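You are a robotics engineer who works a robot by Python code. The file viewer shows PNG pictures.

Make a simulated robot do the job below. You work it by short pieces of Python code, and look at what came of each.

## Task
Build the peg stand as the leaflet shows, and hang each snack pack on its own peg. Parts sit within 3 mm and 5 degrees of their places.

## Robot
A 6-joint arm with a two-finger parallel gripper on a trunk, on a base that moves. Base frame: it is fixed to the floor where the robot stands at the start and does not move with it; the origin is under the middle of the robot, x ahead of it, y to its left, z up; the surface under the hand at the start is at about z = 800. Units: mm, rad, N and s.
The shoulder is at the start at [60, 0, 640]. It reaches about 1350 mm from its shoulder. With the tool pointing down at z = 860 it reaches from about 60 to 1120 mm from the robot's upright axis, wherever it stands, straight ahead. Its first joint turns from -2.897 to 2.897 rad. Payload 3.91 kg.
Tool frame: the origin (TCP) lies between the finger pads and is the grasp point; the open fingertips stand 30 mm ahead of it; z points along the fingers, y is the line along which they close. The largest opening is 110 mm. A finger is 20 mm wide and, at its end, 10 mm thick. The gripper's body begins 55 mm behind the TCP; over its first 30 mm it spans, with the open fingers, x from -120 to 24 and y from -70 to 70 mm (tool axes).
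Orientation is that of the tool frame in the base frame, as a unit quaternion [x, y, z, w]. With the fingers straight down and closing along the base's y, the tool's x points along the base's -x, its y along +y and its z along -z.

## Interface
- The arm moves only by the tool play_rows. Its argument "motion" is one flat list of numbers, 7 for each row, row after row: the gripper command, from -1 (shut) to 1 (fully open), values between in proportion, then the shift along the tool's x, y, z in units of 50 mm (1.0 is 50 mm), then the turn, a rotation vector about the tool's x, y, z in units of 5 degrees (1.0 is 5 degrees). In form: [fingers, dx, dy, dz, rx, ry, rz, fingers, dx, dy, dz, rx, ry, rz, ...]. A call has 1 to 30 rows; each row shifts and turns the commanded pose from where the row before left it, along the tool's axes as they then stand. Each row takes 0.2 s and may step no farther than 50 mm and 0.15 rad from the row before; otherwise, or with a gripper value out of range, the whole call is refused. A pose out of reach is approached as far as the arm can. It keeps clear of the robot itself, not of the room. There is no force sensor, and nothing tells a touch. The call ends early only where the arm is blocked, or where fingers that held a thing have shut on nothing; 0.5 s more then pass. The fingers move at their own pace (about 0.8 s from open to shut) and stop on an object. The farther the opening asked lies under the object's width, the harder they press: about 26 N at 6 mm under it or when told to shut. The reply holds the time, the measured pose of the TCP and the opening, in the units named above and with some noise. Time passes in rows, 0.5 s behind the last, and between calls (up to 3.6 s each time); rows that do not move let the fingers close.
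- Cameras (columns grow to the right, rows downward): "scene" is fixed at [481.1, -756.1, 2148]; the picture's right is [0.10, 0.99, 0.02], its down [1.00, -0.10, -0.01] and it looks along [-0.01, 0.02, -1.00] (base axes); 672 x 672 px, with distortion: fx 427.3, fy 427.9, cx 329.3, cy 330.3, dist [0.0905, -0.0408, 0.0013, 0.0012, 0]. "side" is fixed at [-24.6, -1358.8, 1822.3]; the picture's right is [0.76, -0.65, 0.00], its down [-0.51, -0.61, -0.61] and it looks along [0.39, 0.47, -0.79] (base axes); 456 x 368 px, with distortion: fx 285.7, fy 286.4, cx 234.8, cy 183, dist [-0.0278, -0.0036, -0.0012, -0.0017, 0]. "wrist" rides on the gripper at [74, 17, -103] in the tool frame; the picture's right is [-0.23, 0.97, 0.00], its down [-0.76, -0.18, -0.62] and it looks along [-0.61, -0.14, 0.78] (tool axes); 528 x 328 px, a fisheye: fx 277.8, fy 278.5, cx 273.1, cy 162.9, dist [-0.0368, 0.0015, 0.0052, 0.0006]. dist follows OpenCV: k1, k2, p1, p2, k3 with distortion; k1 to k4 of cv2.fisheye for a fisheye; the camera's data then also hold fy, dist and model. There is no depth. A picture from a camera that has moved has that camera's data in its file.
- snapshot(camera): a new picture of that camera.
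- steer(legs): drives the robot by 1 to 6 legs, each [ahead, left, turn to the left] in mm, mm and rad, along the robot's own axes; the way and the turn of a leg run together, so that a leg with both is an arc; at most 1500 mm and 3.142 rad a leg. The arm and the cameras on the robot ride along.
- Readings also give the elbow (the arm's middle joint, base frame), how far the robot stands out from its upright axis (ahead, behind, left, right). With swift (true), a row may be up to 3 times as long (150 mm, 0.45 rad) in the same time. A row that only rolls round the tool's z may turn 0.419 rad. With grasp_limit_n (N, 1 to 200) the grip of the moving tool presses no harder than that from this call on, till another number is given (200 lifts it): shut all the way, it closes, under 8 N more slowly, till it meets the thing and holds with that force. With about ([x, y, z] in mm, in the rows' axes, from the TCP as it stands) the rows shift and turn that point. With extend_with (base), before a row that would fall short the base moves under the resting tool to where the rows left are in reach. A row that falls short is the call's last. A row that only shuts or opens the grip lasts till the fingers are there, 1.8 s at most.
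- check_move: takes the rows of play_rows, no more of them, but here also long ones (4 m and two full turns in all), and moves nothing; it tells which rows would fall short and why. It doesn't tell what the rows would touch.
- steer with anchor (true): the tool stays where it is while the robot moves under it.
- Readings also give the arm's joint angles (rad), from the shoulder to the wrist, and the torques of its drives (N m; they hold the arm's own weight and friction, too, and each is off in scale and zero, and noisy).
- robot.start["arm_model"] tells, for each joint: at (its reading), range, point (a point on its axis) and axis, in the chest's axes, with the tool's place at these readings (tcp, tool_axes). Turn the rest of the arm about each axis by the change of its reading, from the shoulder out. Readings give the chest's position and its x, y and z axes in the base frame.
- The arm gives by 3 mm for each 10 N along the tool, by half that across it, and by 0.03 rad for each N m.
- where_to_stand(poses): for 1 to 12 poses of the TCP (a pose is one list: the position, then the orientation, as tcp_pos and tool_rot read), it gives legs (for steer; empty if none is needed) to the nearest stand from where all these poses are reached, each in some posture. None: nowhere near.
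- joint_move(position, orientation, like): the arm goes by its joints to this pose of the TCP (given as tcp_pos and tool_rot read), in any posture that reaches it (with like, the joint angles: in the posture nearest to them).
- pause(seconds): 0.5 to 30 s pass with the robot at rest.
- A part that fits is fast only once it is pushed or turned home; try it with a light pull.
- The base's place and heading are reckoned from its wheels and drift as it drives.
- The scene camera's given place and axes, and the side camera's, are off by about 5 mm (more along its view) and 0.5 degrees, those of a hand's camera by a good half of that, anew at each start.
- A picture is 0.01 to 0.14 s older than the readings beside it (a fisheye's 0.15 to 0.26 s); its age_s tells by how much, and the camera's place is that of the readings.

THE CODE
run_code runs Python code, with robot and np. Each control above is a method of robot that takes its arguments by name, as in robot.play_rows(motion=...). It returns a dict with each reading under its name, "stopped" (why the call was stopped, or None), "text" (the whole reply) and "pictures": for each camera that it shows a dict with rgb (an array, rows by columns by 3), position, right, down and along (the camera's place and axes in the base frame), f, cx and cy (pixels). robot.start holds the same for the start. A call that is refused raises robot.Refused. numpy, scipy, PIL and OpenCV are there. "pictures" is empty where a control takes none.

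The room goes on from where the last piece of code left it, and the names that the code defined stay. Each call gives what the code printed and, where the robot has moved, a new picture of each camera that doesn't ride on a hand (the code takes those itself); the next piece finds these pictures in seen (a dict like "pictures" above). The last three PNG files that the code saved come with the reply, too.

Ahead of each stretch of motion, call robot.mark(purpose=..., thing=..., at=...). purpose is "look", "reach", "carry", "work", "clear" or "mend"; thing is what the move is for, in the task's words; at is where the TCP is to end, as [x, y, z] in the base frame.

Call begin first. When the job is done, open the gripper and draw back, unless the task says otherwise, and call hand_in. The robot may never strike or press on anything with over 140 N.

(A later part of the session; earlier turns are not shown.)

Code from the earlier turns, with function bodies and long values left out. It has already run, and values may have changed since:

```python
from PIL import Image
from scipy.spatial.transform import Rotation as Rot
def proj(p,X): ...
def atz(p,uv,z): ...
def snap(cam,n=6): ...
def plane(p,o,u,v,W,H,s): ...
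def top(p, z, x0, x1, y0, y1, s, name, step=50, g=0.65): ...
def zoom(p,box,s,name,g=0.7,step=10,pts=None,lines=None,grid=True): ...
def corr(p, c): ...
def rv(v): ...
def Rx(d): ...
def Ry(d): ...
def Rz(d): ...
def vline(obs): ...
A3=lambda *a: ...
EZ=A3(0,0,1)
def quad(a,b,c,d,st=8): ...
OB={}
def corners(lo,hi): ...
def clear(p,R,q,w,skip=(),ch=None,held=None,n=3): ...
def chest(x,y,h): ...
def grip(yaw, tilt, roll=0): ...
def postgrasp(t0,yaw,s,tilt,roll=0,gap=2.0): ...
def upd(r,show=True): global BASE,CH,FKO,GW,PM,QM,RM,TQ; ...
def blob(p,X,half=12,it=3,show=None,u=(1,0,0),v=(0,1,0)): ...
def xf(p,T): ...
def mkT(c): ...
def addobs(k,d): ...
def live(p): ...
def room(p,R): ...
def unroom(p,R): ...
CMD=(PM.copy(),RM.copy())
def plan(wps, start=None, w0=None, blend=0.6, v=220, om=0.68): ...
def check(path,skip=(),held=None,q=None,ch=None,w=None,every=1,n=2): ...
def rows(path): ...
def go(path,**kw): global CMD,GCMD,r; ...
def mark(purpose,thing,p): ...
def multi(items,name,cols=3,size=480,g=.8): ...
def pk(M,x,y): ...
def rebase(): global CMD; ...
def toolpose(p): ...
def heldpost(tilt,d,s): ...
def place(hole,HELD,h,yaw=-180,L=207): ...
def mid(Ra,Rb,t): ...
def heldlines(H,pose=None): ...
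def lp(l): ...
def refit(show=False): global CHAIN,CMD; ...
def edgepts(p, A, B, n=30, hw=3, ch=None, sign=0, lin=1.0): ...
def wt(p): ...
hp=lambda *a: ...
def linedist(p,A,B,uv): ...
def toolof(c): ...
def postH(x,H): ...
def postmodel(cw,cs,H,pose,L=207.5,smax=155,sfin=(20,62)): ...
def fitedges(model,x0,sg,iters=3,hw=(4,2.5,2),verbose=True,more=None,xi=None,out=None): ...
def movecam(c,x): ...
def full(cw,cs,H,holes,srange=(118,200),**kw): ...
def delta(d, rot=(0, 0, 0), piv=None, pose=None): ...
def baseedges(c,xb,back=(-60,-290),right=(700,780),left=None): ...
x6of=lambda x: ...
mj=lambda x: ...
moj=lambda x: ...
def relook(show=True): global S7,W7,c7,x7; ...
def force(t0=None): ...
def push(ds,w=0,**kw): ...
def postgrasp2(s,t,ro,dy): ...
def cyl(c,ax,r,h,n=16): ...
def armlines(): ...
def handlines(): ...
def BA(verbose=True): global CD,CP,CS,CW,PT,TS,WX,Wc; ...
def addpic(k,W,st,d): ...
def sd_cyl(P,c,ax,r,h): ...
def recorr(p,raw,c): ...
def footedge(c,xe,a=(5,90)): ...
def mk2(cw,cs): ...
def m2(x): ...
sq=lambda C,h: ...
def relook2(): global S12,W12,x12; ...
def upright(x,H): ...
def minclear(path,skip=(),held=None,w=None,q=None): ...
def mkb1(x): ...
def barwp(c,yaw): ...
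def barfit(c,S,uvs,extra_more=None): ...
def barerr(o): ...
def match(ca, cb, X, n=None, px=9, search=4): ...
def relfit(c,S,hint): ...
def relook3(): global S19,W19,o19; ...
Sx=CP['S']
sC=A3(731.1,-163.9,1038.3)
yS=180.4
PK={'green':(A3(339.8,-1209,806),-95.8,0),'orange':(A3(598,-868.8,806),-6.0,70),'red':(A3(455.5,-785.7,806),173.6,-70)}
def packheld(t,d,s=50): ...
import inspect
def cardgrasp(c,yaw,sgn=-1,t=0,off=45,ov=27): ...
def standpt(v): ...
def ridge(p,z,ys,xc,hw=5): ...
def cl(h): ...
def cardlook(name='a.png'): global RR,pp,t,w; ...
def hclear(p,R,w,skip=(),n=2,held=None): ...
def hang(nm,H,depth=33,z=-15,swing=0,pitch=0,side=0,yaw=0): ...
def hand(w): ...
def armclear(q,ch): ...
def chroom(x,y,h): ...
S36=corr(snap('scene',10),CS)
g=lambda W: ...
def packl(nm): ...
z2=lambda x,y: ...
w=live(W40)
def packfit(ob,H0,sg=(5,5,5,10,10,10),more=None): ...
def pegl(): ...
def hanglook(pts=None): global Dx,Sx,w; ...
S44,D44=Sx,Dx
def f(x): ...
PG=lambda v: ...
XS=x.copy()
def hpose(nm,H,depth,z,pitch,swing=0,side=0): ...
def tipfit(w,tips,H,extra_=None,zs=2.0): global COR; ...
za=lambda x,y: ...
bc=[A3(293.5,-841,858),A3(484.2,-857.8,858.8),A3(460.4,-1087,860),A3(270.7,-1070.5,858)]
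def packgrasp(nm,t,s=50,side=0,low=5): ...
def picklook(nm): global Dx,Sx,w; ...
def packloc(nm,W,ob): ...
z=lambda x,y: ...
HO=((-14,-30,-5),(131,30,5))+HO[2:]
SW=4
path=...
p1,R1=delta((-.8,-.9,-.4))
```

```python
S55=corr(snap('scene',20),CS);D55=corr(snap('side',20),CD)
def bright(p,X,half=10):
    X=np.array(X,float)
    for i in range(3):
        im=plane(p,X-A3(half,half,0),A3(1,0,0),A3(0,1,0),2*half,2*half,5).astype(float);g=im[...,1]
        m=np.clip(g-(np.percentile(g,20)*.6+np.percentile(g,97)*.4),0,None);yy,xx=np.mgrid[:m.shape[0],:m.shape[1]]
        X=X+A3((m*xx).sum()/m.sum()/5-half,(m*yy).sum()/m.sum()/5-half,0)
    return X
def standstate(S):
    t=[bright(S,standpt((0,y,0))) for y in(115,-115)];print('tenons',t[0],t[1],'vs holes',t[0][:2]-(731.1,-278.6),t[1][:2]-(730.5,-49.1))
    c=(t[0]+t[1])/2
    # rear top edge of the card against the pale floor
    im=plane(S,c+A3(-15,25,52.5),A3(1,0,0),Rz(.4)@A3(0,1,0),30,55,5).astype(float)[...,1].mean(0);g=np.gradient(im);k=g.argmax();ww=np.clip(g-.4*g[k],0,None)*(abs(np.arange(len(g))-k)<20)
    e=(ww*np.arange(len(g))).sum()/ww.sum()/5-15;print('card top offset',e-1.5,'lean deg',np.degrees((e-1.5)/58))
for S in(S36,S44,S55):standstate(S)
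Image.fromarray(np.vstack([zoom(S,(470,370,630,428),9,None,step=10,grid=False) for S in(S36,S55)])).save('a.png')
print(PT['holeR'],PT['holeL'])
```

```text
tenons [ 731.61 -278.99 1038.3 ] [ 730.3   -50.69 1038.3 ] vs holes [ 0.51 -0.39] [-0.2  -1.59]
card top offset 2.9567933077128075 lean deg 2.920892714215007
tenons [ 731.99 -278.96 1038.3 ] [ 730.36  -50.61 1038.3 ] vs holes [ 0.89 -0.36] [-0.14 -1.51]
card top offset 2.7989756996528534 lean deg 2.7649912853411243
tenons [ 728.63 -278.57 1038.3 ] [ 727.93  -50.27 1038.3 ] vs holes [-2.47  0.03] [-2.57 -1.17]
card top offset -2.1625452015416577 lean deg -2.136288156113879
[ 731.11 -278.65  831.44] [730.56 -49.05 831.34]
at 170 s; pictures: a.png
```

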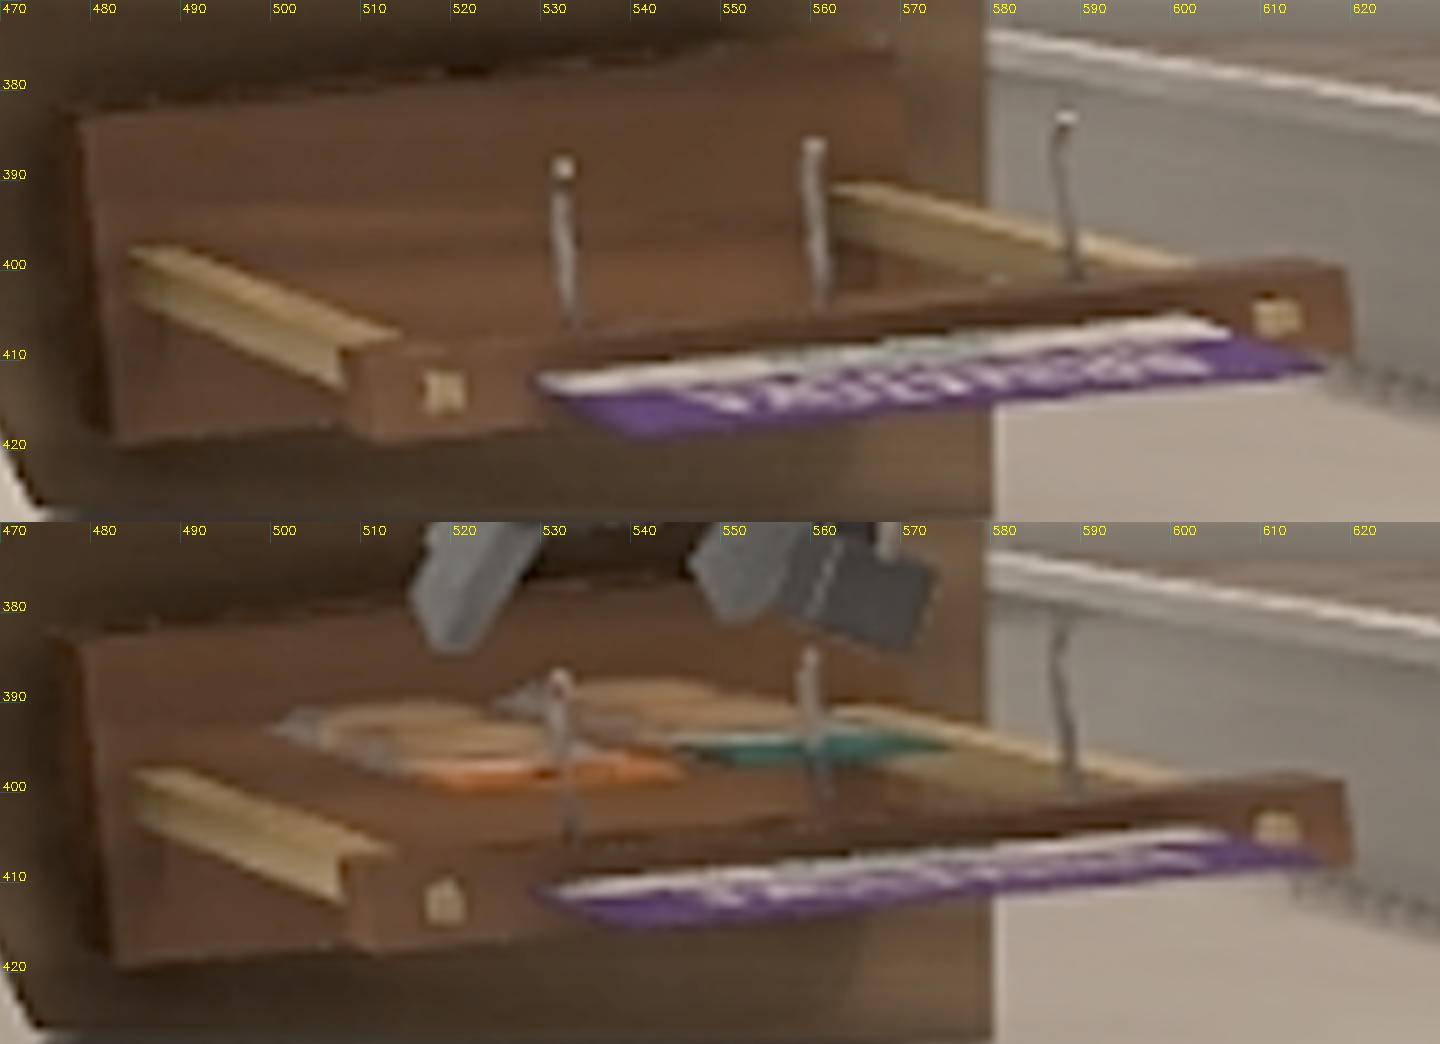

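```python
sC0=sC.copy();sC=A3(728.2,-163.9,1038.4);ROLL=2.0
def standpt(v): return sC+Rz(yS)@Ry(ROLL)@np.array(v,float)
def hang(nm,H,depth=33,z=-15,swing=0,pitch=0,side=0,yaw=0):
    R=Rz(yS+yaw)@Rx(swing)@Ry(90-pitch)@H[2].T
    return standpt((depth,PK[nm][2]+side,z))-R@H[3],R
exec(inspect.getsource(tipfit).replace("rel=Rz(-yS)@","rel=Ry(-ROLL)@Rz(-yS)@"))
for k in('bar','cardS','greenS'):OB[k]=OB[k]+A3(-3,0,0)
OB['orangeS']=OB['greenS']+Rz(yS)@A3(0,70,0)
OB['hfoot']=quad(A3(311,-724.5,804),A3(502.3,-740.1,804),A3(508,-680,804),A3(316,-665,804),4)
TP,SP=37,35
pR,RR0,dR=packgrasp('red',TP,SP,4.5)
piv=pR+RR0@A3(10,0,30);G=Rz(1.2);pR=piv+G@(pR-piv);RR0=G@RR0;L=Rz(173.6)@A3(0,1,0)
print(pR,hclear(pR,RR0,75,n=6))
path=plan([(A3(622,-330,1130),grip(180,-20),70),(A3(585,-600,1125),grip(178,0),75),(A3(540,-810,1085),grip(176,18),75),(pR+A3(30,0,130)+30*L,grip(175,33),75),(pR+A3(5,0,68)+12*L,RR0,75,170),(pR+32*EZ+3*L,RR0,75,110)],blend=.4,om=.7,v=235)
print(len(path));q=check(path+[(pR,RR0,75)],every=2,n=3)
```

```text
[ 438.94 -788.16  829.98] [(4.8, 'copper', 'heater'), (5.1, 'copper', 'hedge'), (5.4, 'f2', 'hfoot'), (7.3, 'body', 'rim'), (8.2, 'body', 'basket'), (13.5, 'cam', 'pegside')]
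22
0 [ 625. -248. 1086.] [-2.5   0.36  0.    1.15 -0.52  1.28 -2.15] dq0.04   [(35.3, 'copper', 'heater'), (47.3, 'f2', 'bar'), (50.9, 'f2', 'orangeS')]
2 [ 622. -318. 1120.] [-2.41  0.31  0.    1.11 -0.3   1.44 -2.29] dq0.12   [(41.3, 'lens', 'heater'), (63.8, 'upper', 'tedge'), (78.1, 'f2', 'orangeS')]
4 [ 611. -407. 1129.] [-2.31  0.22  0.    1.21 -0.17  1.52 -2.38] dq0.06   [(67.6, 'lens', 'heater'), (70.4, 'upper', 'tedge'), (100.0, 'lens', 'gus0')]
6 [ 599. -498. 1127.] [-2.2   0.13  0.    1.32 -0.08  1.58 -2.48] dq0.06   [(79.1, 'upper', 'tedge'), (80.1, 'lens', 'heater'), (121.5, 'upper', 'basket')]
8 [ 586. -588. 1124.] [-2.07  0.06  0.    1.41 -0.    1.66 -2.59] dq0.07   [(87.0, 'upper', 'tedge'), (91.2, 'lens', 'heater'), (119.5, 'cambr', 'wall')]
10 [ 569. -677. 1110.] [-1.93  0.    0.    1.5   0.05  1.74 -2.71] dq0.07   [(86.2, 'f2', 'heater'), (93.7, 'f1', 'hedge'), (94.4, 'upper', 'tedge')]
12 [ 550. -765. 1094.] [-1.77 -0.04  0.    1.58  0.08  1.83 -2.84] dq0.08   [(69.9, 'f2', 'heater'), (73.9, 'f2', 'hedge'), (99.7, 'upper', 'tedge')]
14 [ 517. -812. 1046.] [-1.69 -0.06  0.    1.72  0.09  1.87 -2.92] dq0.08   [(54.3, 'g2', 'heater'), (56.0, 'g2', 'hedge'), (82.1, 'cam', 'pegleaf')]
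16 [ 472. -815.  969.] [-1.68 -0.08  0.    1.9   0.12  1.86 -2.92] dq0.09   [(33.5, 'copper', 'hedge'), (33.9, 'copper', 'heater'), (65.5, 'cam', 'pegside')]
18 [ 447. -803.  907.] [-1.71 -0.07  0.    2.02  0.15  1.8  -2.91] dq0.05   [(19.0, 'f1', 'rim'), (19.2, 'copper', 'heater'), (19.4, 'copper', 'hedge')]
19 [ 441. -796.  883.] [-1.72 -0.06  0.    2.06  0.16  1.76 -2.9 ] dq0.04   [(9.9, 'f1', 'rim'), (10.2, 'f1', 'basket'), (13.0, 'copper', 'heater')]
20 [ 439. -793.  868.] [-1.73 -0.05  0.    2.08  0.17  1.73 -2.9 ] dq0.03   [(8.7, 'g1', 'rim'), (9.3, 'copper', 'heater'), (9.5, 'g1', 'basket')]
21 [ 439. -791.  862.] [-1.73 -0.05  0.    2.09  0.17  1.72 -2.9 ] dq0.01   [(7.9, 'copper', 'heater'), (8.2, 'copper', 'hedge'), (9.9, 'g1', 'rim')]
22 [ 439. -788.  830.] [-1.74 -0.02  0.    2.13  0.17  1.66 -2.91] dq0.06   [(4.8, 'copper', 'heater'), (5.1, 'copper', 'hedge'), (5.4, 'f2', 'hfoot')]
at 170 s; pictures: none, as the robot has not moved
```

```python
Ax=Rz(173.6)@A3(1,0,0)
path=plan([(A3(624,-320,1130),grip(180,-20),70),(A3(585,-600,1125),grip(178,0),75),(A3(540,-805,1085),grip(176,18),75),(pR-40*Ax+130*EZ+26*L,grip(175,33),75),(pR-14*Ax+55*EZ+5*L,RR0,75,150)],blend=.4,om=.7,v=235)
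mc=minclear(path);print(len(path),mc);assert mc[0]>8
mark('reach','red snack pack',pR)
go(path+[path[-1]]);TQ0=TQ.copy()
W56=picklook('red');standstate(Sx)
top(Sx,1000,300,600,-880,-690,5,'c.png',step=20)
```

```text
21 (10.3, 'copper', 'heater')
t 173.3 room [ 557.  -739.4 1097.8] err [104.7  55.3 212.9] [ -1.39 -24.91   1.5 ] w 73.2 tq [  2.01 -23.98   0.6  -26.37   0.59   0.32   0.17] None ["out of reach, approached as far as the arm can: row 13 (row 13: the arm would meet the robot's body; short by 20.0 mm and 0.035 rad)", "joints allow a turn about the tool's z of: [5.585, 0.0]"]
Traceback (most recent call last):
  File "code139", line 5, in <module>
    go(path+[path[-1]]);TQ0=TQ.copy()
    ~~^^^^^^^^^^^^^^^^^
  File "code13", line 41, in go
    raise RuntimeError('stopped '+r['text'])
RuntimeError: stopped time_s: 173.3
tcp_pos: [599.4, -738.0, 1097.7]
tool_rot: [0.994, -0.013, -0.105, -0.006]
gripper_width: 73.2
joint angles: [-1.82, -0.026, 0.0, 1.56, 0.077, 1.801, -2.8]
joint torques: [2.01, -23.98, 0.6, -26.37, 0.59, 0.32, 0.17]
elbow: [121.0, -903.0, 1234.0]
out of reach, approached as far as the arm can: row 13 (row 13: the arm would meet the robot's body; short by 20.0 mm and 0.035 rad)
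joints allow a turn about the tool's z of: [5.585, 0.0]
robot x, y, heading: [86.6, -852.3, -1.518]
stands out: [305.0, 305.0, 639.0, 305.0]
chest position: [89.1, -914.5, 639.7]
chest axes: [[0.0563, -0.9984, -0.0004], [0.9984, 0.0563, -0.0019], [0.0019, -0.0003, 1.0]]
at 173 s; pictures: scene, side
```

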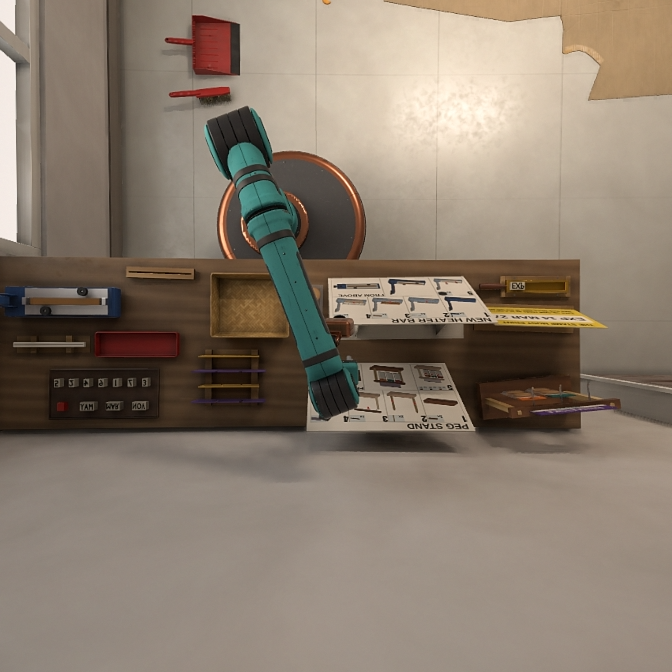

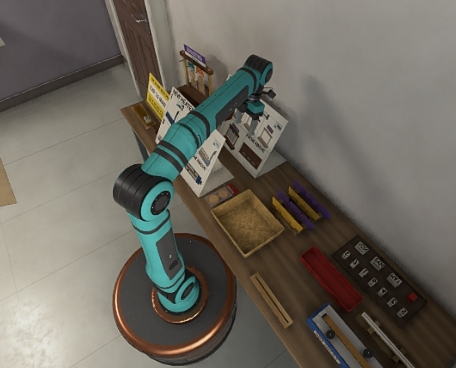

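```python
rebase();GCMD=75
def cm(path):
    t=robot.check_move(motion=rows(path))['text'];print(t);return t
p0,R0=room(*CMD)
path=plan([(A3(535,-805,1050),grip(175,13),75),(pR-42*Ax+130*EZ+28*L,grip(175,24),75),(pR-14*Ax+55*EZ+6*L,grip(174.8,33),75,150)],blend=.4,om=.7,v=220)
print(len(path));q=check(path+[(pR-5*Ax+25*EZ+2*L,grip(174.8,36),75),(pR,RR0,75)],every=1,n=3)
cm(path+[(pR-5*Ax+25*EZ+2*L,grip(174.8,36),75),(pR,RR0,75),(pR+25*EZ,RR0,60),(pR+45*EZ,RR0,60),(pR+65*EZ,RR0,60),(pR+85*EZ,RR0,60)]);0
```

```text
10
0 [ 554. -748. 1092.] [-1.81 -0.03  0.    1.58  0.08  1.79 -2.81] dq0.02   [(74.1, 'f2', 'heater'), (80.0, 'lens', 'hedge'), (98.5, 'upper', 'tedge')]
1 [ 547. -770. 1076.] [-1.77 -0.06  0.    1.63  0.07  1.77 -2.84] dq0.05   [(62.5, 'lens', 'heater'), (63.4, 'lens', 'hedge'), (101.9, 'upper', 'tedge')]
2 [ 534. -796. 1051.] [-1.73 -0.08  0.    1.7   0.07  1.74 -2.88] dq0.07   [(44.9, 'lens', 'heater'), (45.7, 'lens', 'hedge'), (95.0, 'cam', 'pegleaf')]
3 [ 517. -810. 1022.] [-1.7  -0.1   0.    1.78  0.07  1.74 -2.9 ] dq0.07   [(30.1, 'copper', 'heater'), (30.4, 'copper', 'hedge'), (83.4, 'cam', 'pegleaf')]
4 [ 496. -815.  989.] [-1.69 -0.11  0.    1.86  0.08  1.74 -2.91] dq0.08   [(30.3, 'copper', 'hedge'), (30.8, 'copper', 'heater'), (77.0, 'cam', 'pegleaf')]
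5 [ 480. -817.  959.] [-1.69 -0.11  0.    1.92  0.1   1.74 -2.92] dq0.07   [(31.9, 'copper', 'hedge'), (32.2, 'copper', 'heater'), (69.1, 'f1', 'rim')]
6 [ 469. -812.  933.] [-1.7  -0.1   0.    1.97  0.11  1.73 -2.91] dq0.05   [(26.7, 'copper', 'heater'), (26.7, 'copper', 'hedge'), (43.3, 'f1', 'rim')]
7 [ 460. -804.  909.] [-1.71 -0.08  0.    2.01  0.13  1.72 -2.9 ] dq0.04   [(18.7, 'copper', 'heater'), (19.0, 'copper', 'hedge'), (20.0, 'f1', 'rim')]
8 [ 454. -798.  891.] [-1.72 -0.07  0.    2.04  0.14  1.72 -2.9 ] dq0.03   [(9.9, 'f1', 'rim'), (11.0, 'f1', 'basket'), (13.3, 'copper', 'heater')]
9 [ 452. -796.  885.] [-1.72 -0.07  0.    2.05  0.15  1.72 -2.9 ] dq0.01   [(11.3, 'copper', 'heater'), (11.6, 'copper', 'hedge'), (11.6, 'f1', 'rim')]
10 [ 444. -791.  855.] [-1.73 -0.04  0.    2.09  0.16  1.7  -2.9 ] dq0.04   [(7.0, 'copper', 'heater'), (7.3, 'copper', 'hedge'), (10.7, 'g1', 'rim')]
11 [ 439. -788.  830.] [-1.74 -0.02  0.    2.13  0.17  1.66 -2.9 ] dq0.04   [(4.8, 'copper', 'heater'), (5.1, 'copper', 'hedge'), (5.4, 'f2', 'hfoot')]
would fall short: row 15, 16 (row 15: the arm would meet the robot's body; short by 6.0 mm and 0.0 rad; no clear posture reaches the last pose from here; it does with the base 100.0 mm ahead and 0.0 to the left; it does with the tool turned by [0.14, -0.192, -0.105] rad about the base axes; with extend_with the robot looks for a place from which the rows are in reach)
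at 173 s; pictures: scene, side
```

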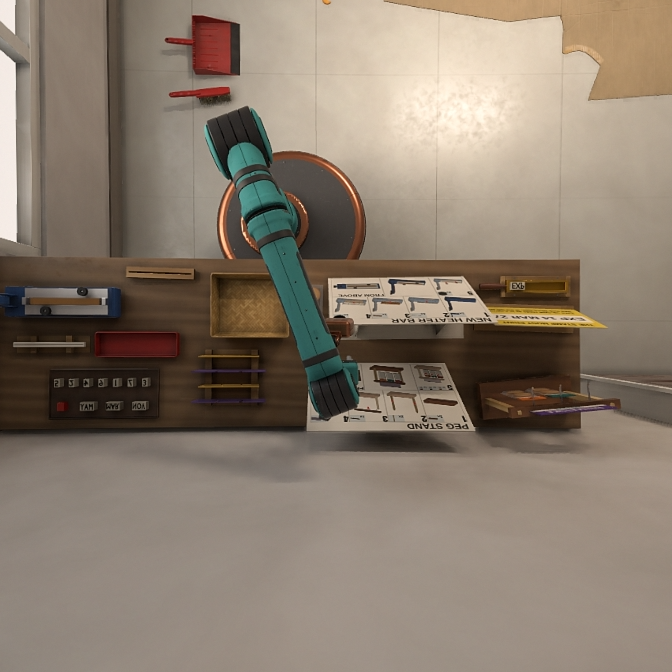

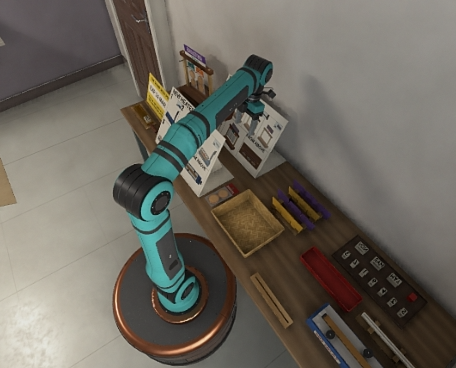

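```python
mark('reach','red snack pack',pR)
go(path+[path[-1]]);TQ0=TQ.copy()
W56=picklook('red');standstate(Sx)
top(Sx,1000,300,600,-880,-690,5,'c.png',step=20)
```

```text
t 176.5 room [ 450.9 -795.6  884.1] err [-1.3  0.1 -0.9] [-0.41 -0.21 -0.16] w 73.2 tq [  1.91 -20.17   0.5  -24.34   0.66   0.61   0.18] None ["joints allow a turn about the tool's z of: [5.76, 0.0]"]
tenons [ 728.07 -278.94 1038.4 ] [ 727.85  -50.26 1038.4 ] vs holes [-3.03 -0.34] [-2.65 -1.16]
card top offset -1.9101193920886033 lean deg -1.886927233323646
at 176 s; pictures: scene, side, a.png, b.png, c.png
```

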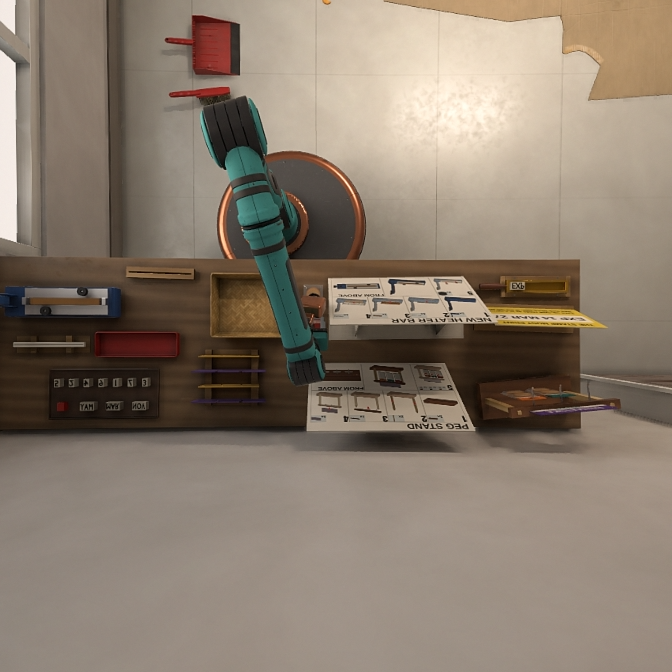

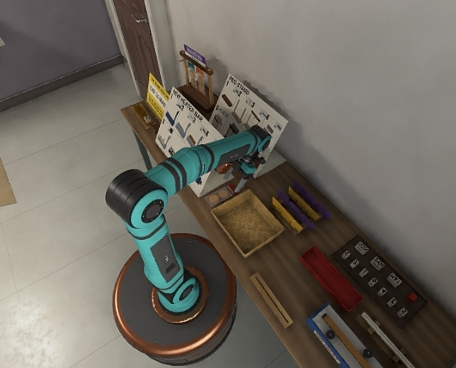

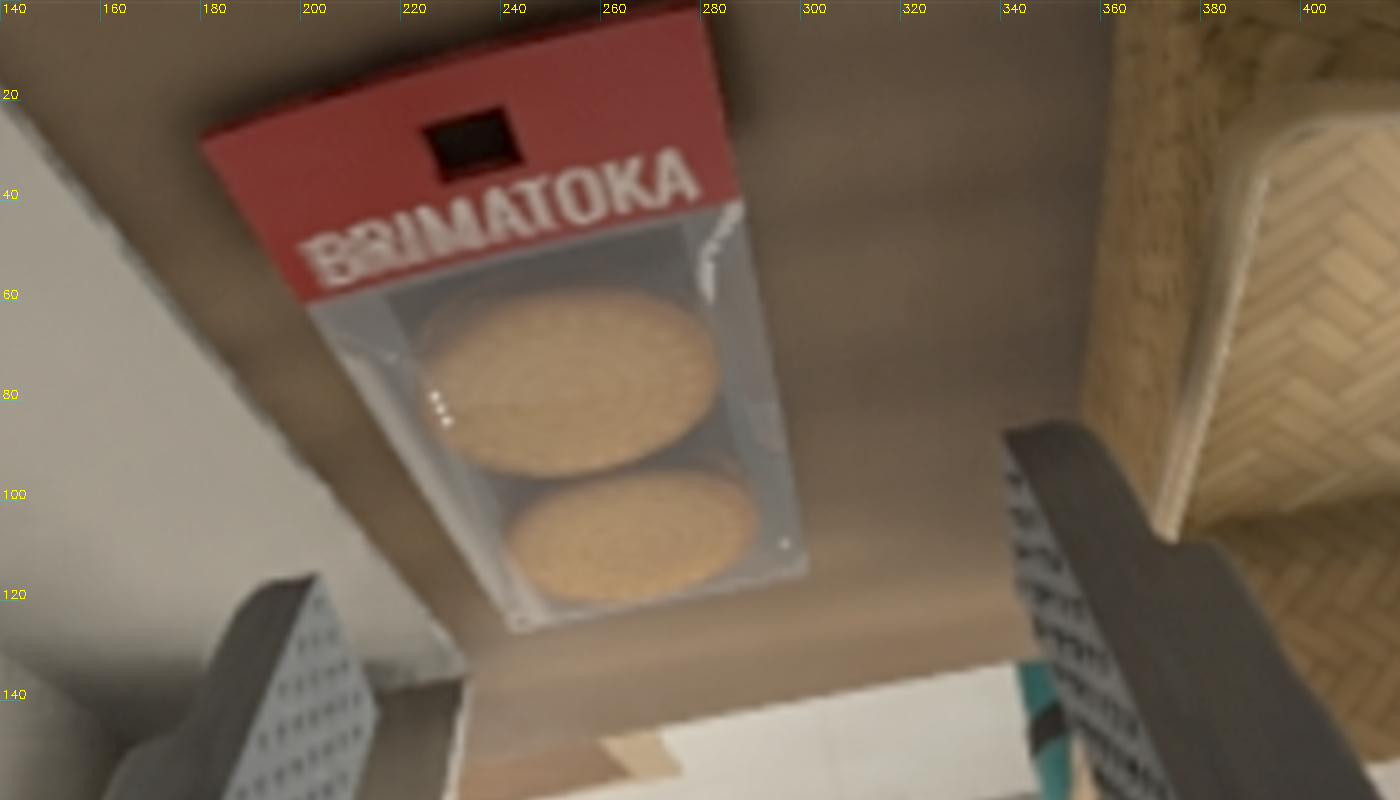

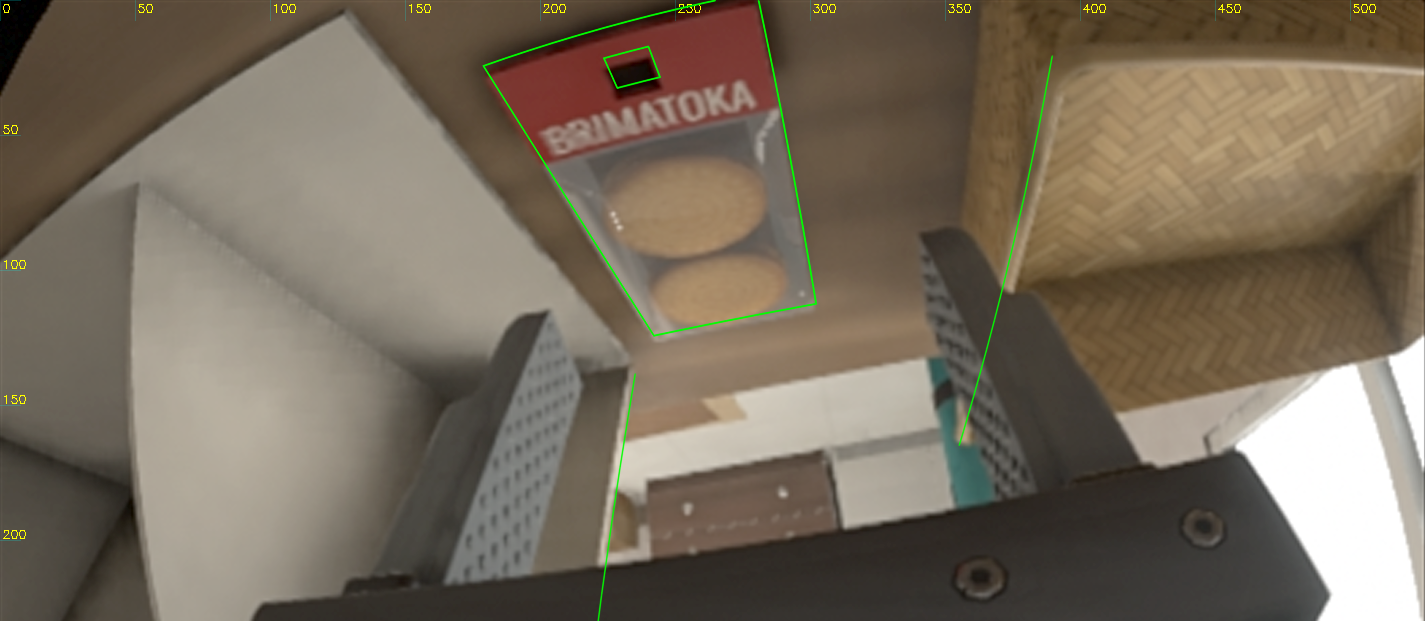

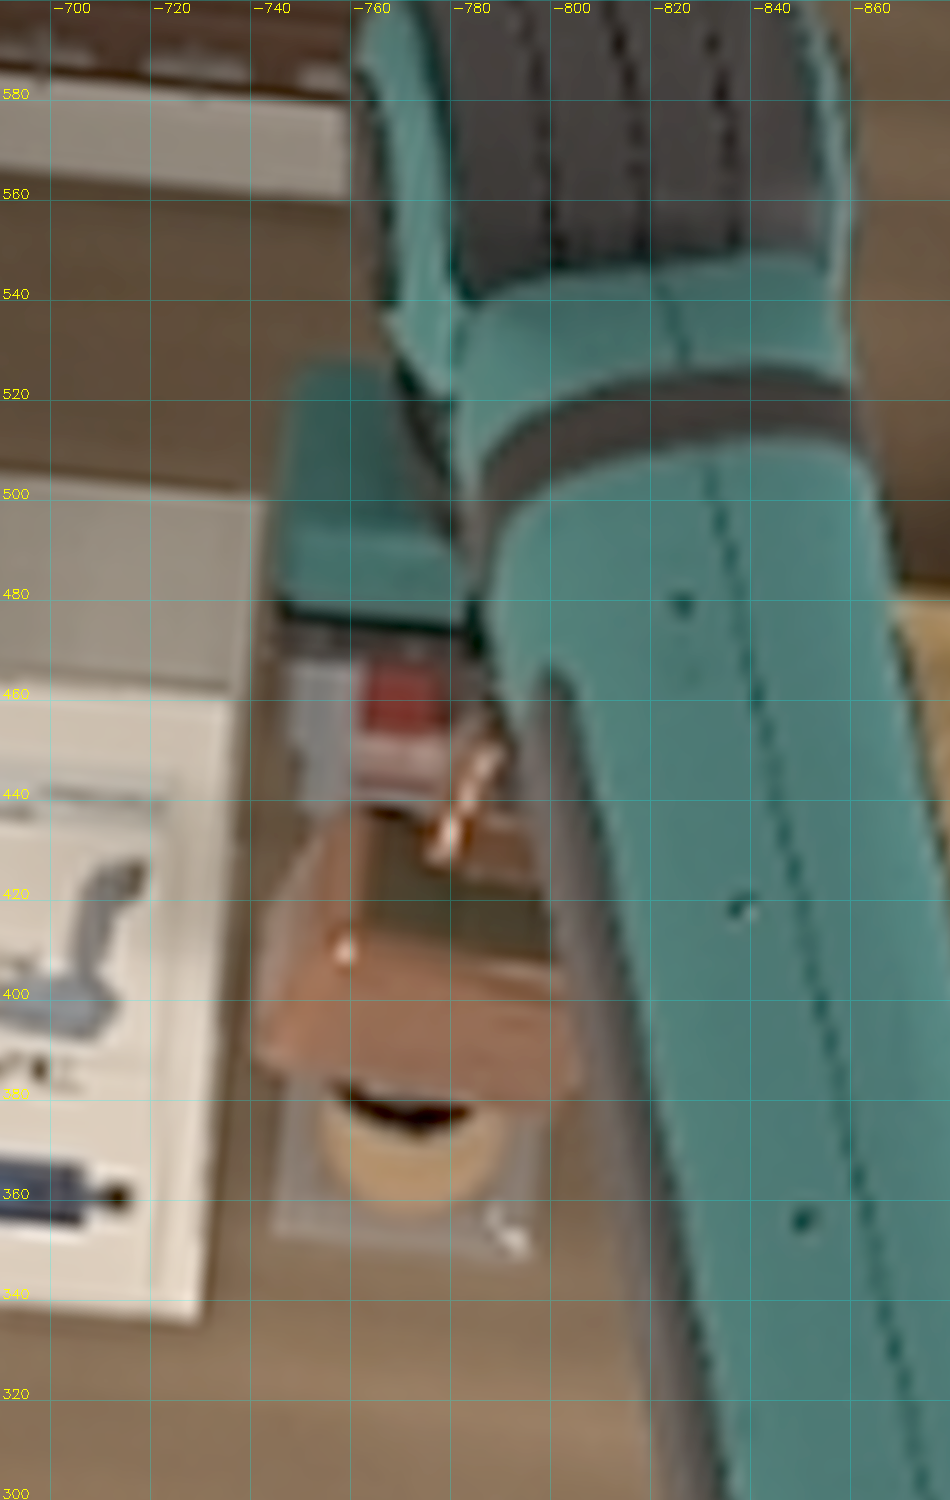

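```python
z=lambda x,y:(140+x/5,y/5)
o56={k:z(*v) for k,v in {'TL':(199,146),'TR':(702,5),'hTL':(419,129),'hTR':(505,104),'hBR':(526,165),'hBL':(444,187),'ML':(304,308),'MR':(746,199),'FR':(808,570),'FL':(512,632)}.items()}
dh,dy,pp,RR=packloc('red',W56,o56)
pt_=pp-dh
for nm,X,zz in(('copper corner',A3(390,-740.5,1000),990),('body front',A3(479,-745.3,1000),945),('body rear',A3(526,-749.5,1000),955),('finger',A3(460,-747.5,1000),905)):
    Y=atz(Sx,proj(Sx,X),zz);print(nm,RR.T@(Y-pt_))
# rim and foot edges in the pack's frame
zb=lambda x,y:(x/2.7,y/2.7)
Rp=Rz(173.6+dy);hp=PK['red'][0]+dh
for uv,zz in((z(1150,540),855),(z(1195,280),855),(z(1215,190),855),(z(1110,20),800),(z(1082,400),800),(z(10,97),802),(z(465,660),802)): print(Rp.T@(atz(w,uv,zz+dh[2])-hp))
```

```text
d [ 2.47 -0.35  0.6  -0.38  0.49 -0.1 ] sd [0.38 0.12 0.41 0.2  0.14 0.12] res [ 0.  -0.4  0.2  0.5  0.1  0.1 -0.   0.6 -0.  -0.6  0.  -0.8 -0.1 -0.2 -0.8  0.3  0.3  0.6  0.5  0. ] 
hole in tool [ 45.8  -14.04  65.23] tip corner in pack [10.06 13.48 49.36]
live hole [ 453.09 -785.08  805.6 ] [-2.41  0.62  0.6 ] 173.498211963884
copper corner [-114.17  -51.41  -51.79]
body front [-14.55 -55.67 -63.01]
body rear [ 21.15 -55.59 -98.19]
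finger [ -9.87 -52.18 -18.28]
[39.22 71.77 50.  ]
[-12.61  69.14  50.  ]
[-25.25  69.19  50.  ]
[ 1.91 80.23 -5.  ]
[90.11 82.95 -5.  ]
[-28.19 -48.95  -3.  ]
[142.14 -44.12  -3.  ]
at 176 s; pictures: none, as the robot has not moved
```

```python
_hand1=hand
def hand(w):
    H=_hand1(w);H['cop2']=((-118,-51.5,-70),(-100,-40,-44));H['body']=((-24,-56.5,-108),(24,56.5,-55));return H
PK['red']=(PK['red'][0]+A3(dh[0],0,0)*.6,173.5,-70);dh=dh-A3(dh[0],0,0)*.6
def redpose(ds,side,up,tilt,roll,dyaw=1.3):
    h,yaw,_=PK['red'];R=grip(yaw+dyaw,tilt,-roll)
    return h+Rz(yaw)@A3(26.5+ds,side,-5+up+44*np.radians(roll))-R@A3(10,0,30),R
print(Rz(-173.5)@-redpose(0,0,0,0,1.5)[1][:,2],hclear(pp-dh,RR,73.2,n=3))
p0,R0=room(*CMD);Gc=R0@RR.T;Gc=rv(.7*Rot.from_matrix(Gc).as_rotvec())
cR=(p0+R0@A3(10,0,30))-(pp-dh+RR@A3(10,0,30));print(cR)
def cmdpose(p,R): return p+R@A3(10,0,30)+cR-Gc@R@A3(10,0,30),Gc@R
wp=[redpose(-8,8.3,30,35,1.3)+(78,70),redpose(-1,6.8,9,37,1.5)+(80,60)]
ideal=plan(wp,start=(pp-dh,RR),w0=73,blend=.2)
for p,R,ww in ideal+[redpose(0,6.8,0,37,1.5)+(80,),redpose(0,8.7,0,37,.6)+(64,)]:print(p.round(),round(ww),hclear(p,R,ww,n=3,skip=('heater','basket')))
path=plan([cmdpose(*a[:2])+a[2:] for a in wp],blend=.2)
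t_=cm(path+[cmdpose(*redpose(0,6.8,0,37,1.5))+(80,)])
if 'would fall short' not in t_ and min(hclear(p,R,ww)[0][0] for p,R,ww in ideal)>3.5:
    go(path+[path[-1]]);print(force());TQ0=TQ.copy()
    W57=picklook('red');top(Sx,950,300,600,-880,-690,5,'c.png',step=20)
```

```text
[-0.    0.03  1.  ] [(9.1, 'f1', 'rim'), (9.5, 'f1', 'basket'), (13.5, 'copper', 'heater')]
[2.19 3.28 0.19]
[ 448. -797.  879.] 74 [(9.9, 'f1', 'rim'), (12.7, 'cop2', 'hedge'), (35.4, 'cam', 'pegside')]
[ 445. -795.  867.] 77 [(6.2, 'g1', 'rim'), (9.8, 'cop2', 'hedge'), (30.4, 'cam', 'pegleaf')]
[ 442. -793.  856.] 79 [(6.7, 'g1', 'rim'), (7.9, 'cop2', 'hedge'), (23.9, 'f2', 'hfoot')]
[ 439. -792.  845.] 80 [(6.7, 'cop2', 'hedge'), (6.7, 'g1', 'rim'), (14.0, 'f2', 'hfoot')]
[ 438. -791.  840.] 80 [(6.4, 'cop2', 'hedge'), (6.6, 'g1', 'rim'), (9.2, 'f2', 'hfoot')]
[ 437. -791.  831.] 80 [(4.9, 'body', 'rim'), (5.4, 'f2', 'hfoot'), (6.4, 'cop2', 'hedge')]
[ 437. -793.  830.] 64 [(3.9, 'body', 'rim'), (6.3, 'cop2', 'hedge'), (15.1, 'cam', 'pegleaf')]
every row is in reach
t 177.9 room [ 438.1 -788.7  839.1] err [-1.9 -0.5 -1.2] [-0.37  0.31  0.37] w 80.2 tq [  1.83 -22.22   0.42 -24.1    0.58   0.75   0.12] None ["joints allow a turn about the tool's z of: [5.934, 0.0]"]
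[ 1.21  0.44 -1.4 ]
at 178 s; pictures: scene, side, a.png, b.png, c.png
```

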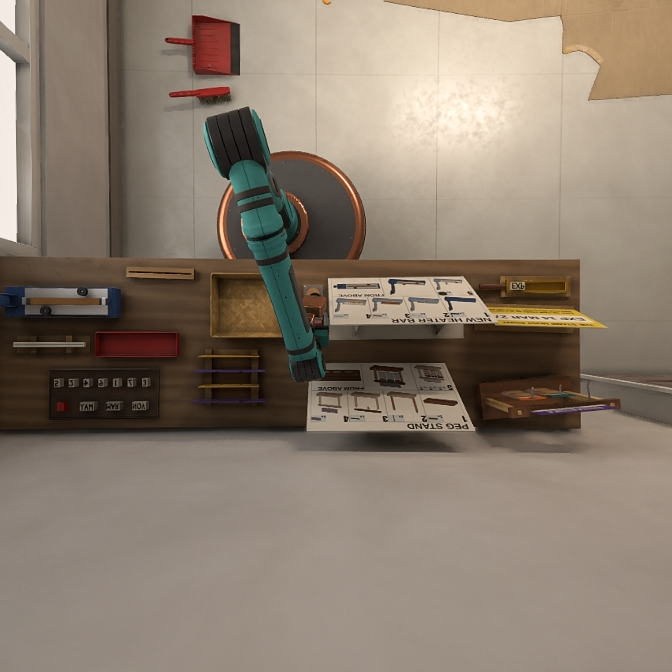

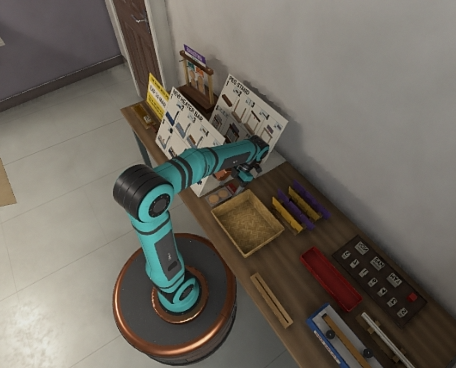

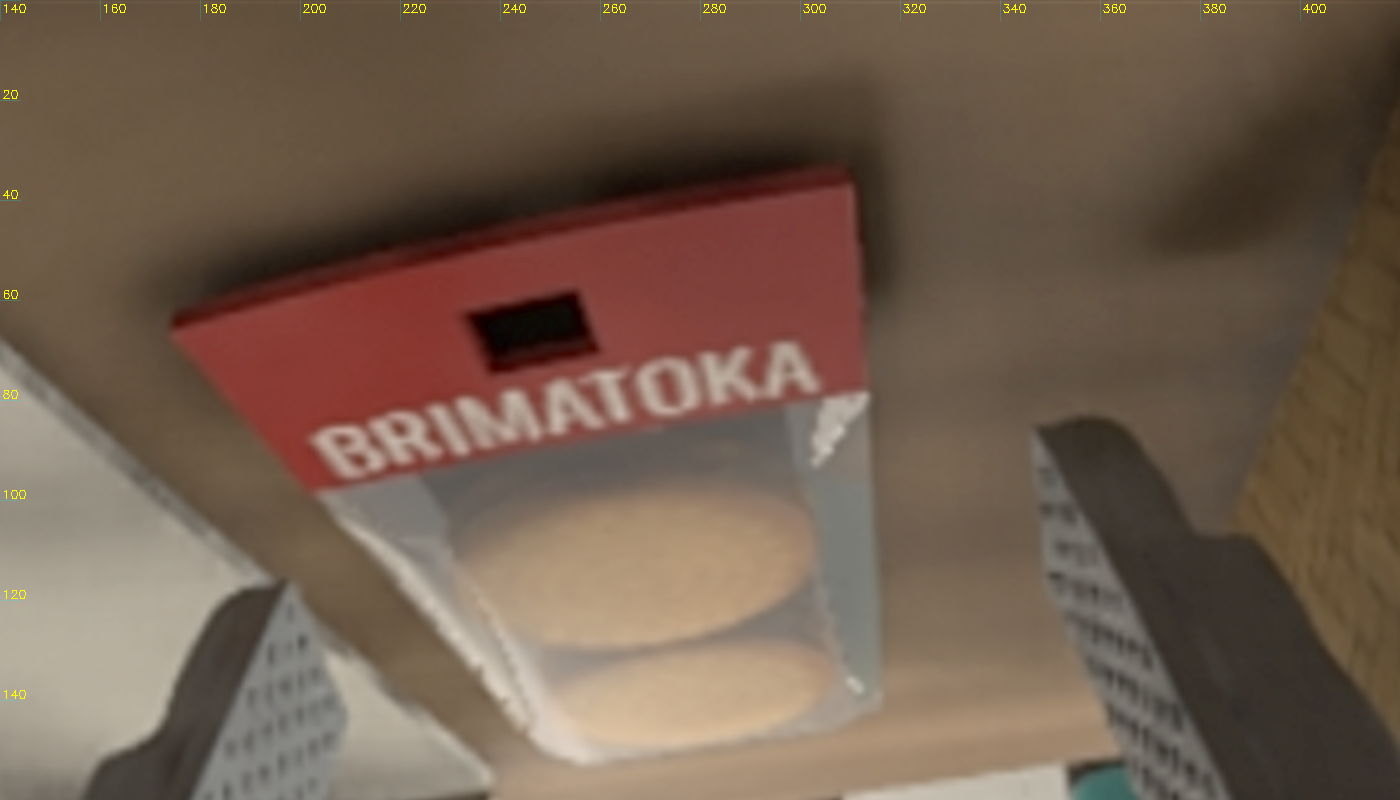

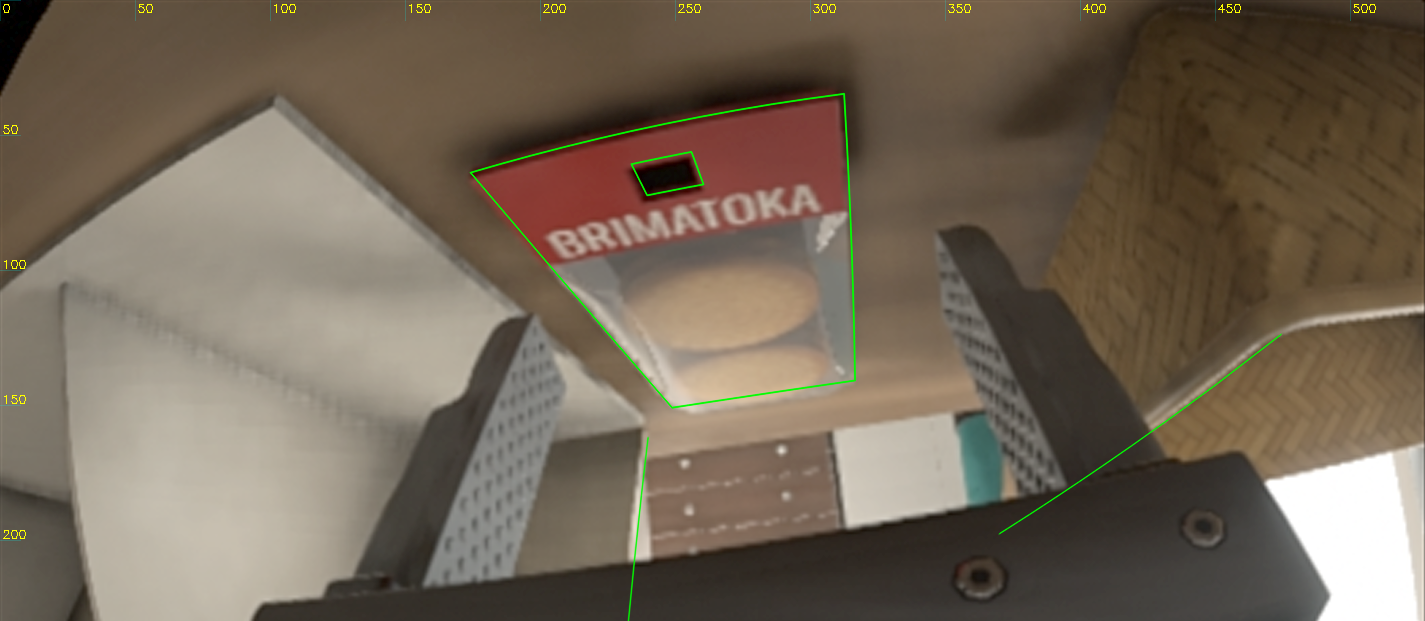

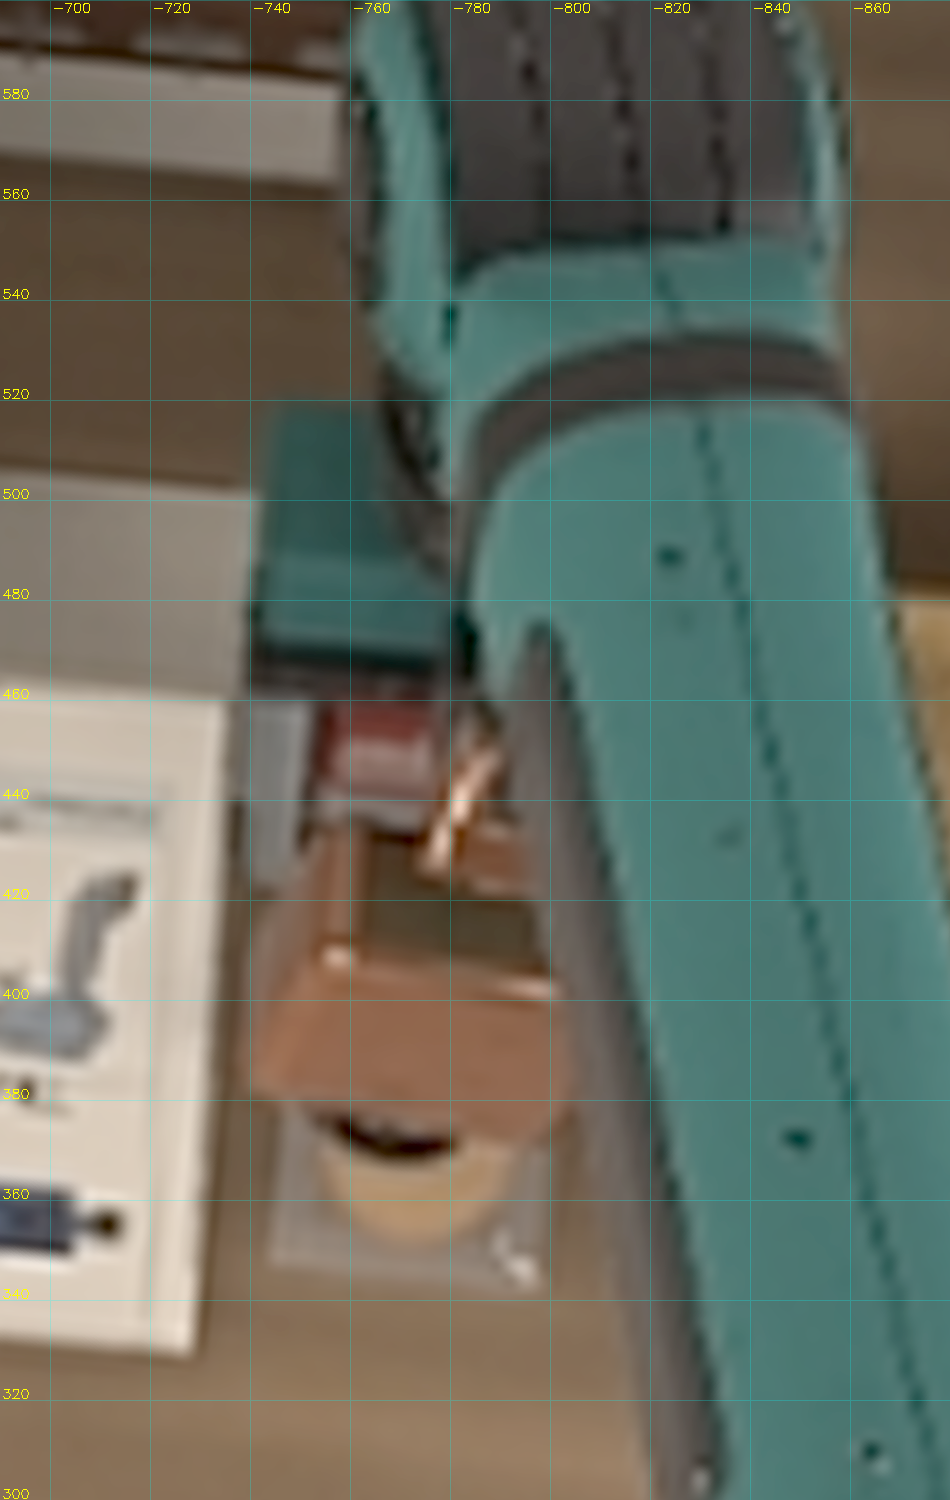

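```python
o57={k:z(*v) for k,v in {'TL':(172,333),'TR':(853,183),'hTL':(462,312),'hTR':(579,289),'hBR':(602,353),'hBL':(491,376),'ML':(312,494),'MR':(869,392),'FR':(883,703)}.items()}
dh,dy,pp,RR=packloc('red',W57,o57)
pg,Rg=redpose(0.5,6.0,0,37,.6,1.0)
rot=np.degrees(Rot.from_matrix(Rz(dy)@Rg@RR.T).as_rotvec());tipc=A3(10,0,30)
dd=(pg+dh+Rg@tipc)-(pp+RR@tipc);print(dd,rot,hclear(pp-dh,RR,80,n=3),hclear(pg,Rg,80,n=4))
```

```text
d [ 1.35 -0.66 -0.5  -0.12  0.23  0.4 ] sd [0.31 0.09 0.22 0.17 0.14 0.14] res [-0.3 -0.   0.2  0.3  0.2  0.7 -0.3  0.5 -0.3 -0.5  0.4 -0.8  0.2 -0.1 -0.1 -0.5  0.1  0.6] 
hole in tool [34.25 -5.24 19.37] tip corner in pack [25.58  5.94  6.22]
live hole [ 452.79 -784.89  804.5 ] [-1.27  0.81 -0.5 ] 173.90104292824907
[ -1.41   0.29 -10.65] [-0.91 -0.23 -0.24] [(5.7, 'cop2', 'heater'), (5.9, 'cop2', 'hedge'), (7.5, 'g1', 'rim')] [(3.0, 'cop2', 'heater'), (3.3, 'cop2', 'hedge'), (4.5, 'f2', 'hfoot'), (6.3, 'body', 'rim')]
at 178 s; pictures: none, as the robot has not moved
```

```python
p1,R1=delta(dd,rot*.8,tipc)
mark('reach','red snack pack',p1)
go(plan([(p1,R1,78,28)],blend=.2)+[(p1,R1,0)],grasp_limit_n=20);print(force())
W58=picklook('red');top(Sx,950,300,600,-880,-690,5,'c.png',step=20)
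zoom(wt(W58),(140,20,420,180),5,'a.png',step=20,grid=False);0
```

```text
t 180.0 room [ 437.7 -789.6  831.8] err [-0.8 -2.1  2.1] [-0.69  0.09  0.05] w 59.4 tq [  1.5  -20.3    0.43 -22.3    0.81   0.44   0.16] None ["joints allow a turn about the tool's z of: [5.76, 0.0]"]
[ 1.05 -1.11  4.15]
at 180 s; pictures: scene, side, b.png, c.png, a.png
```

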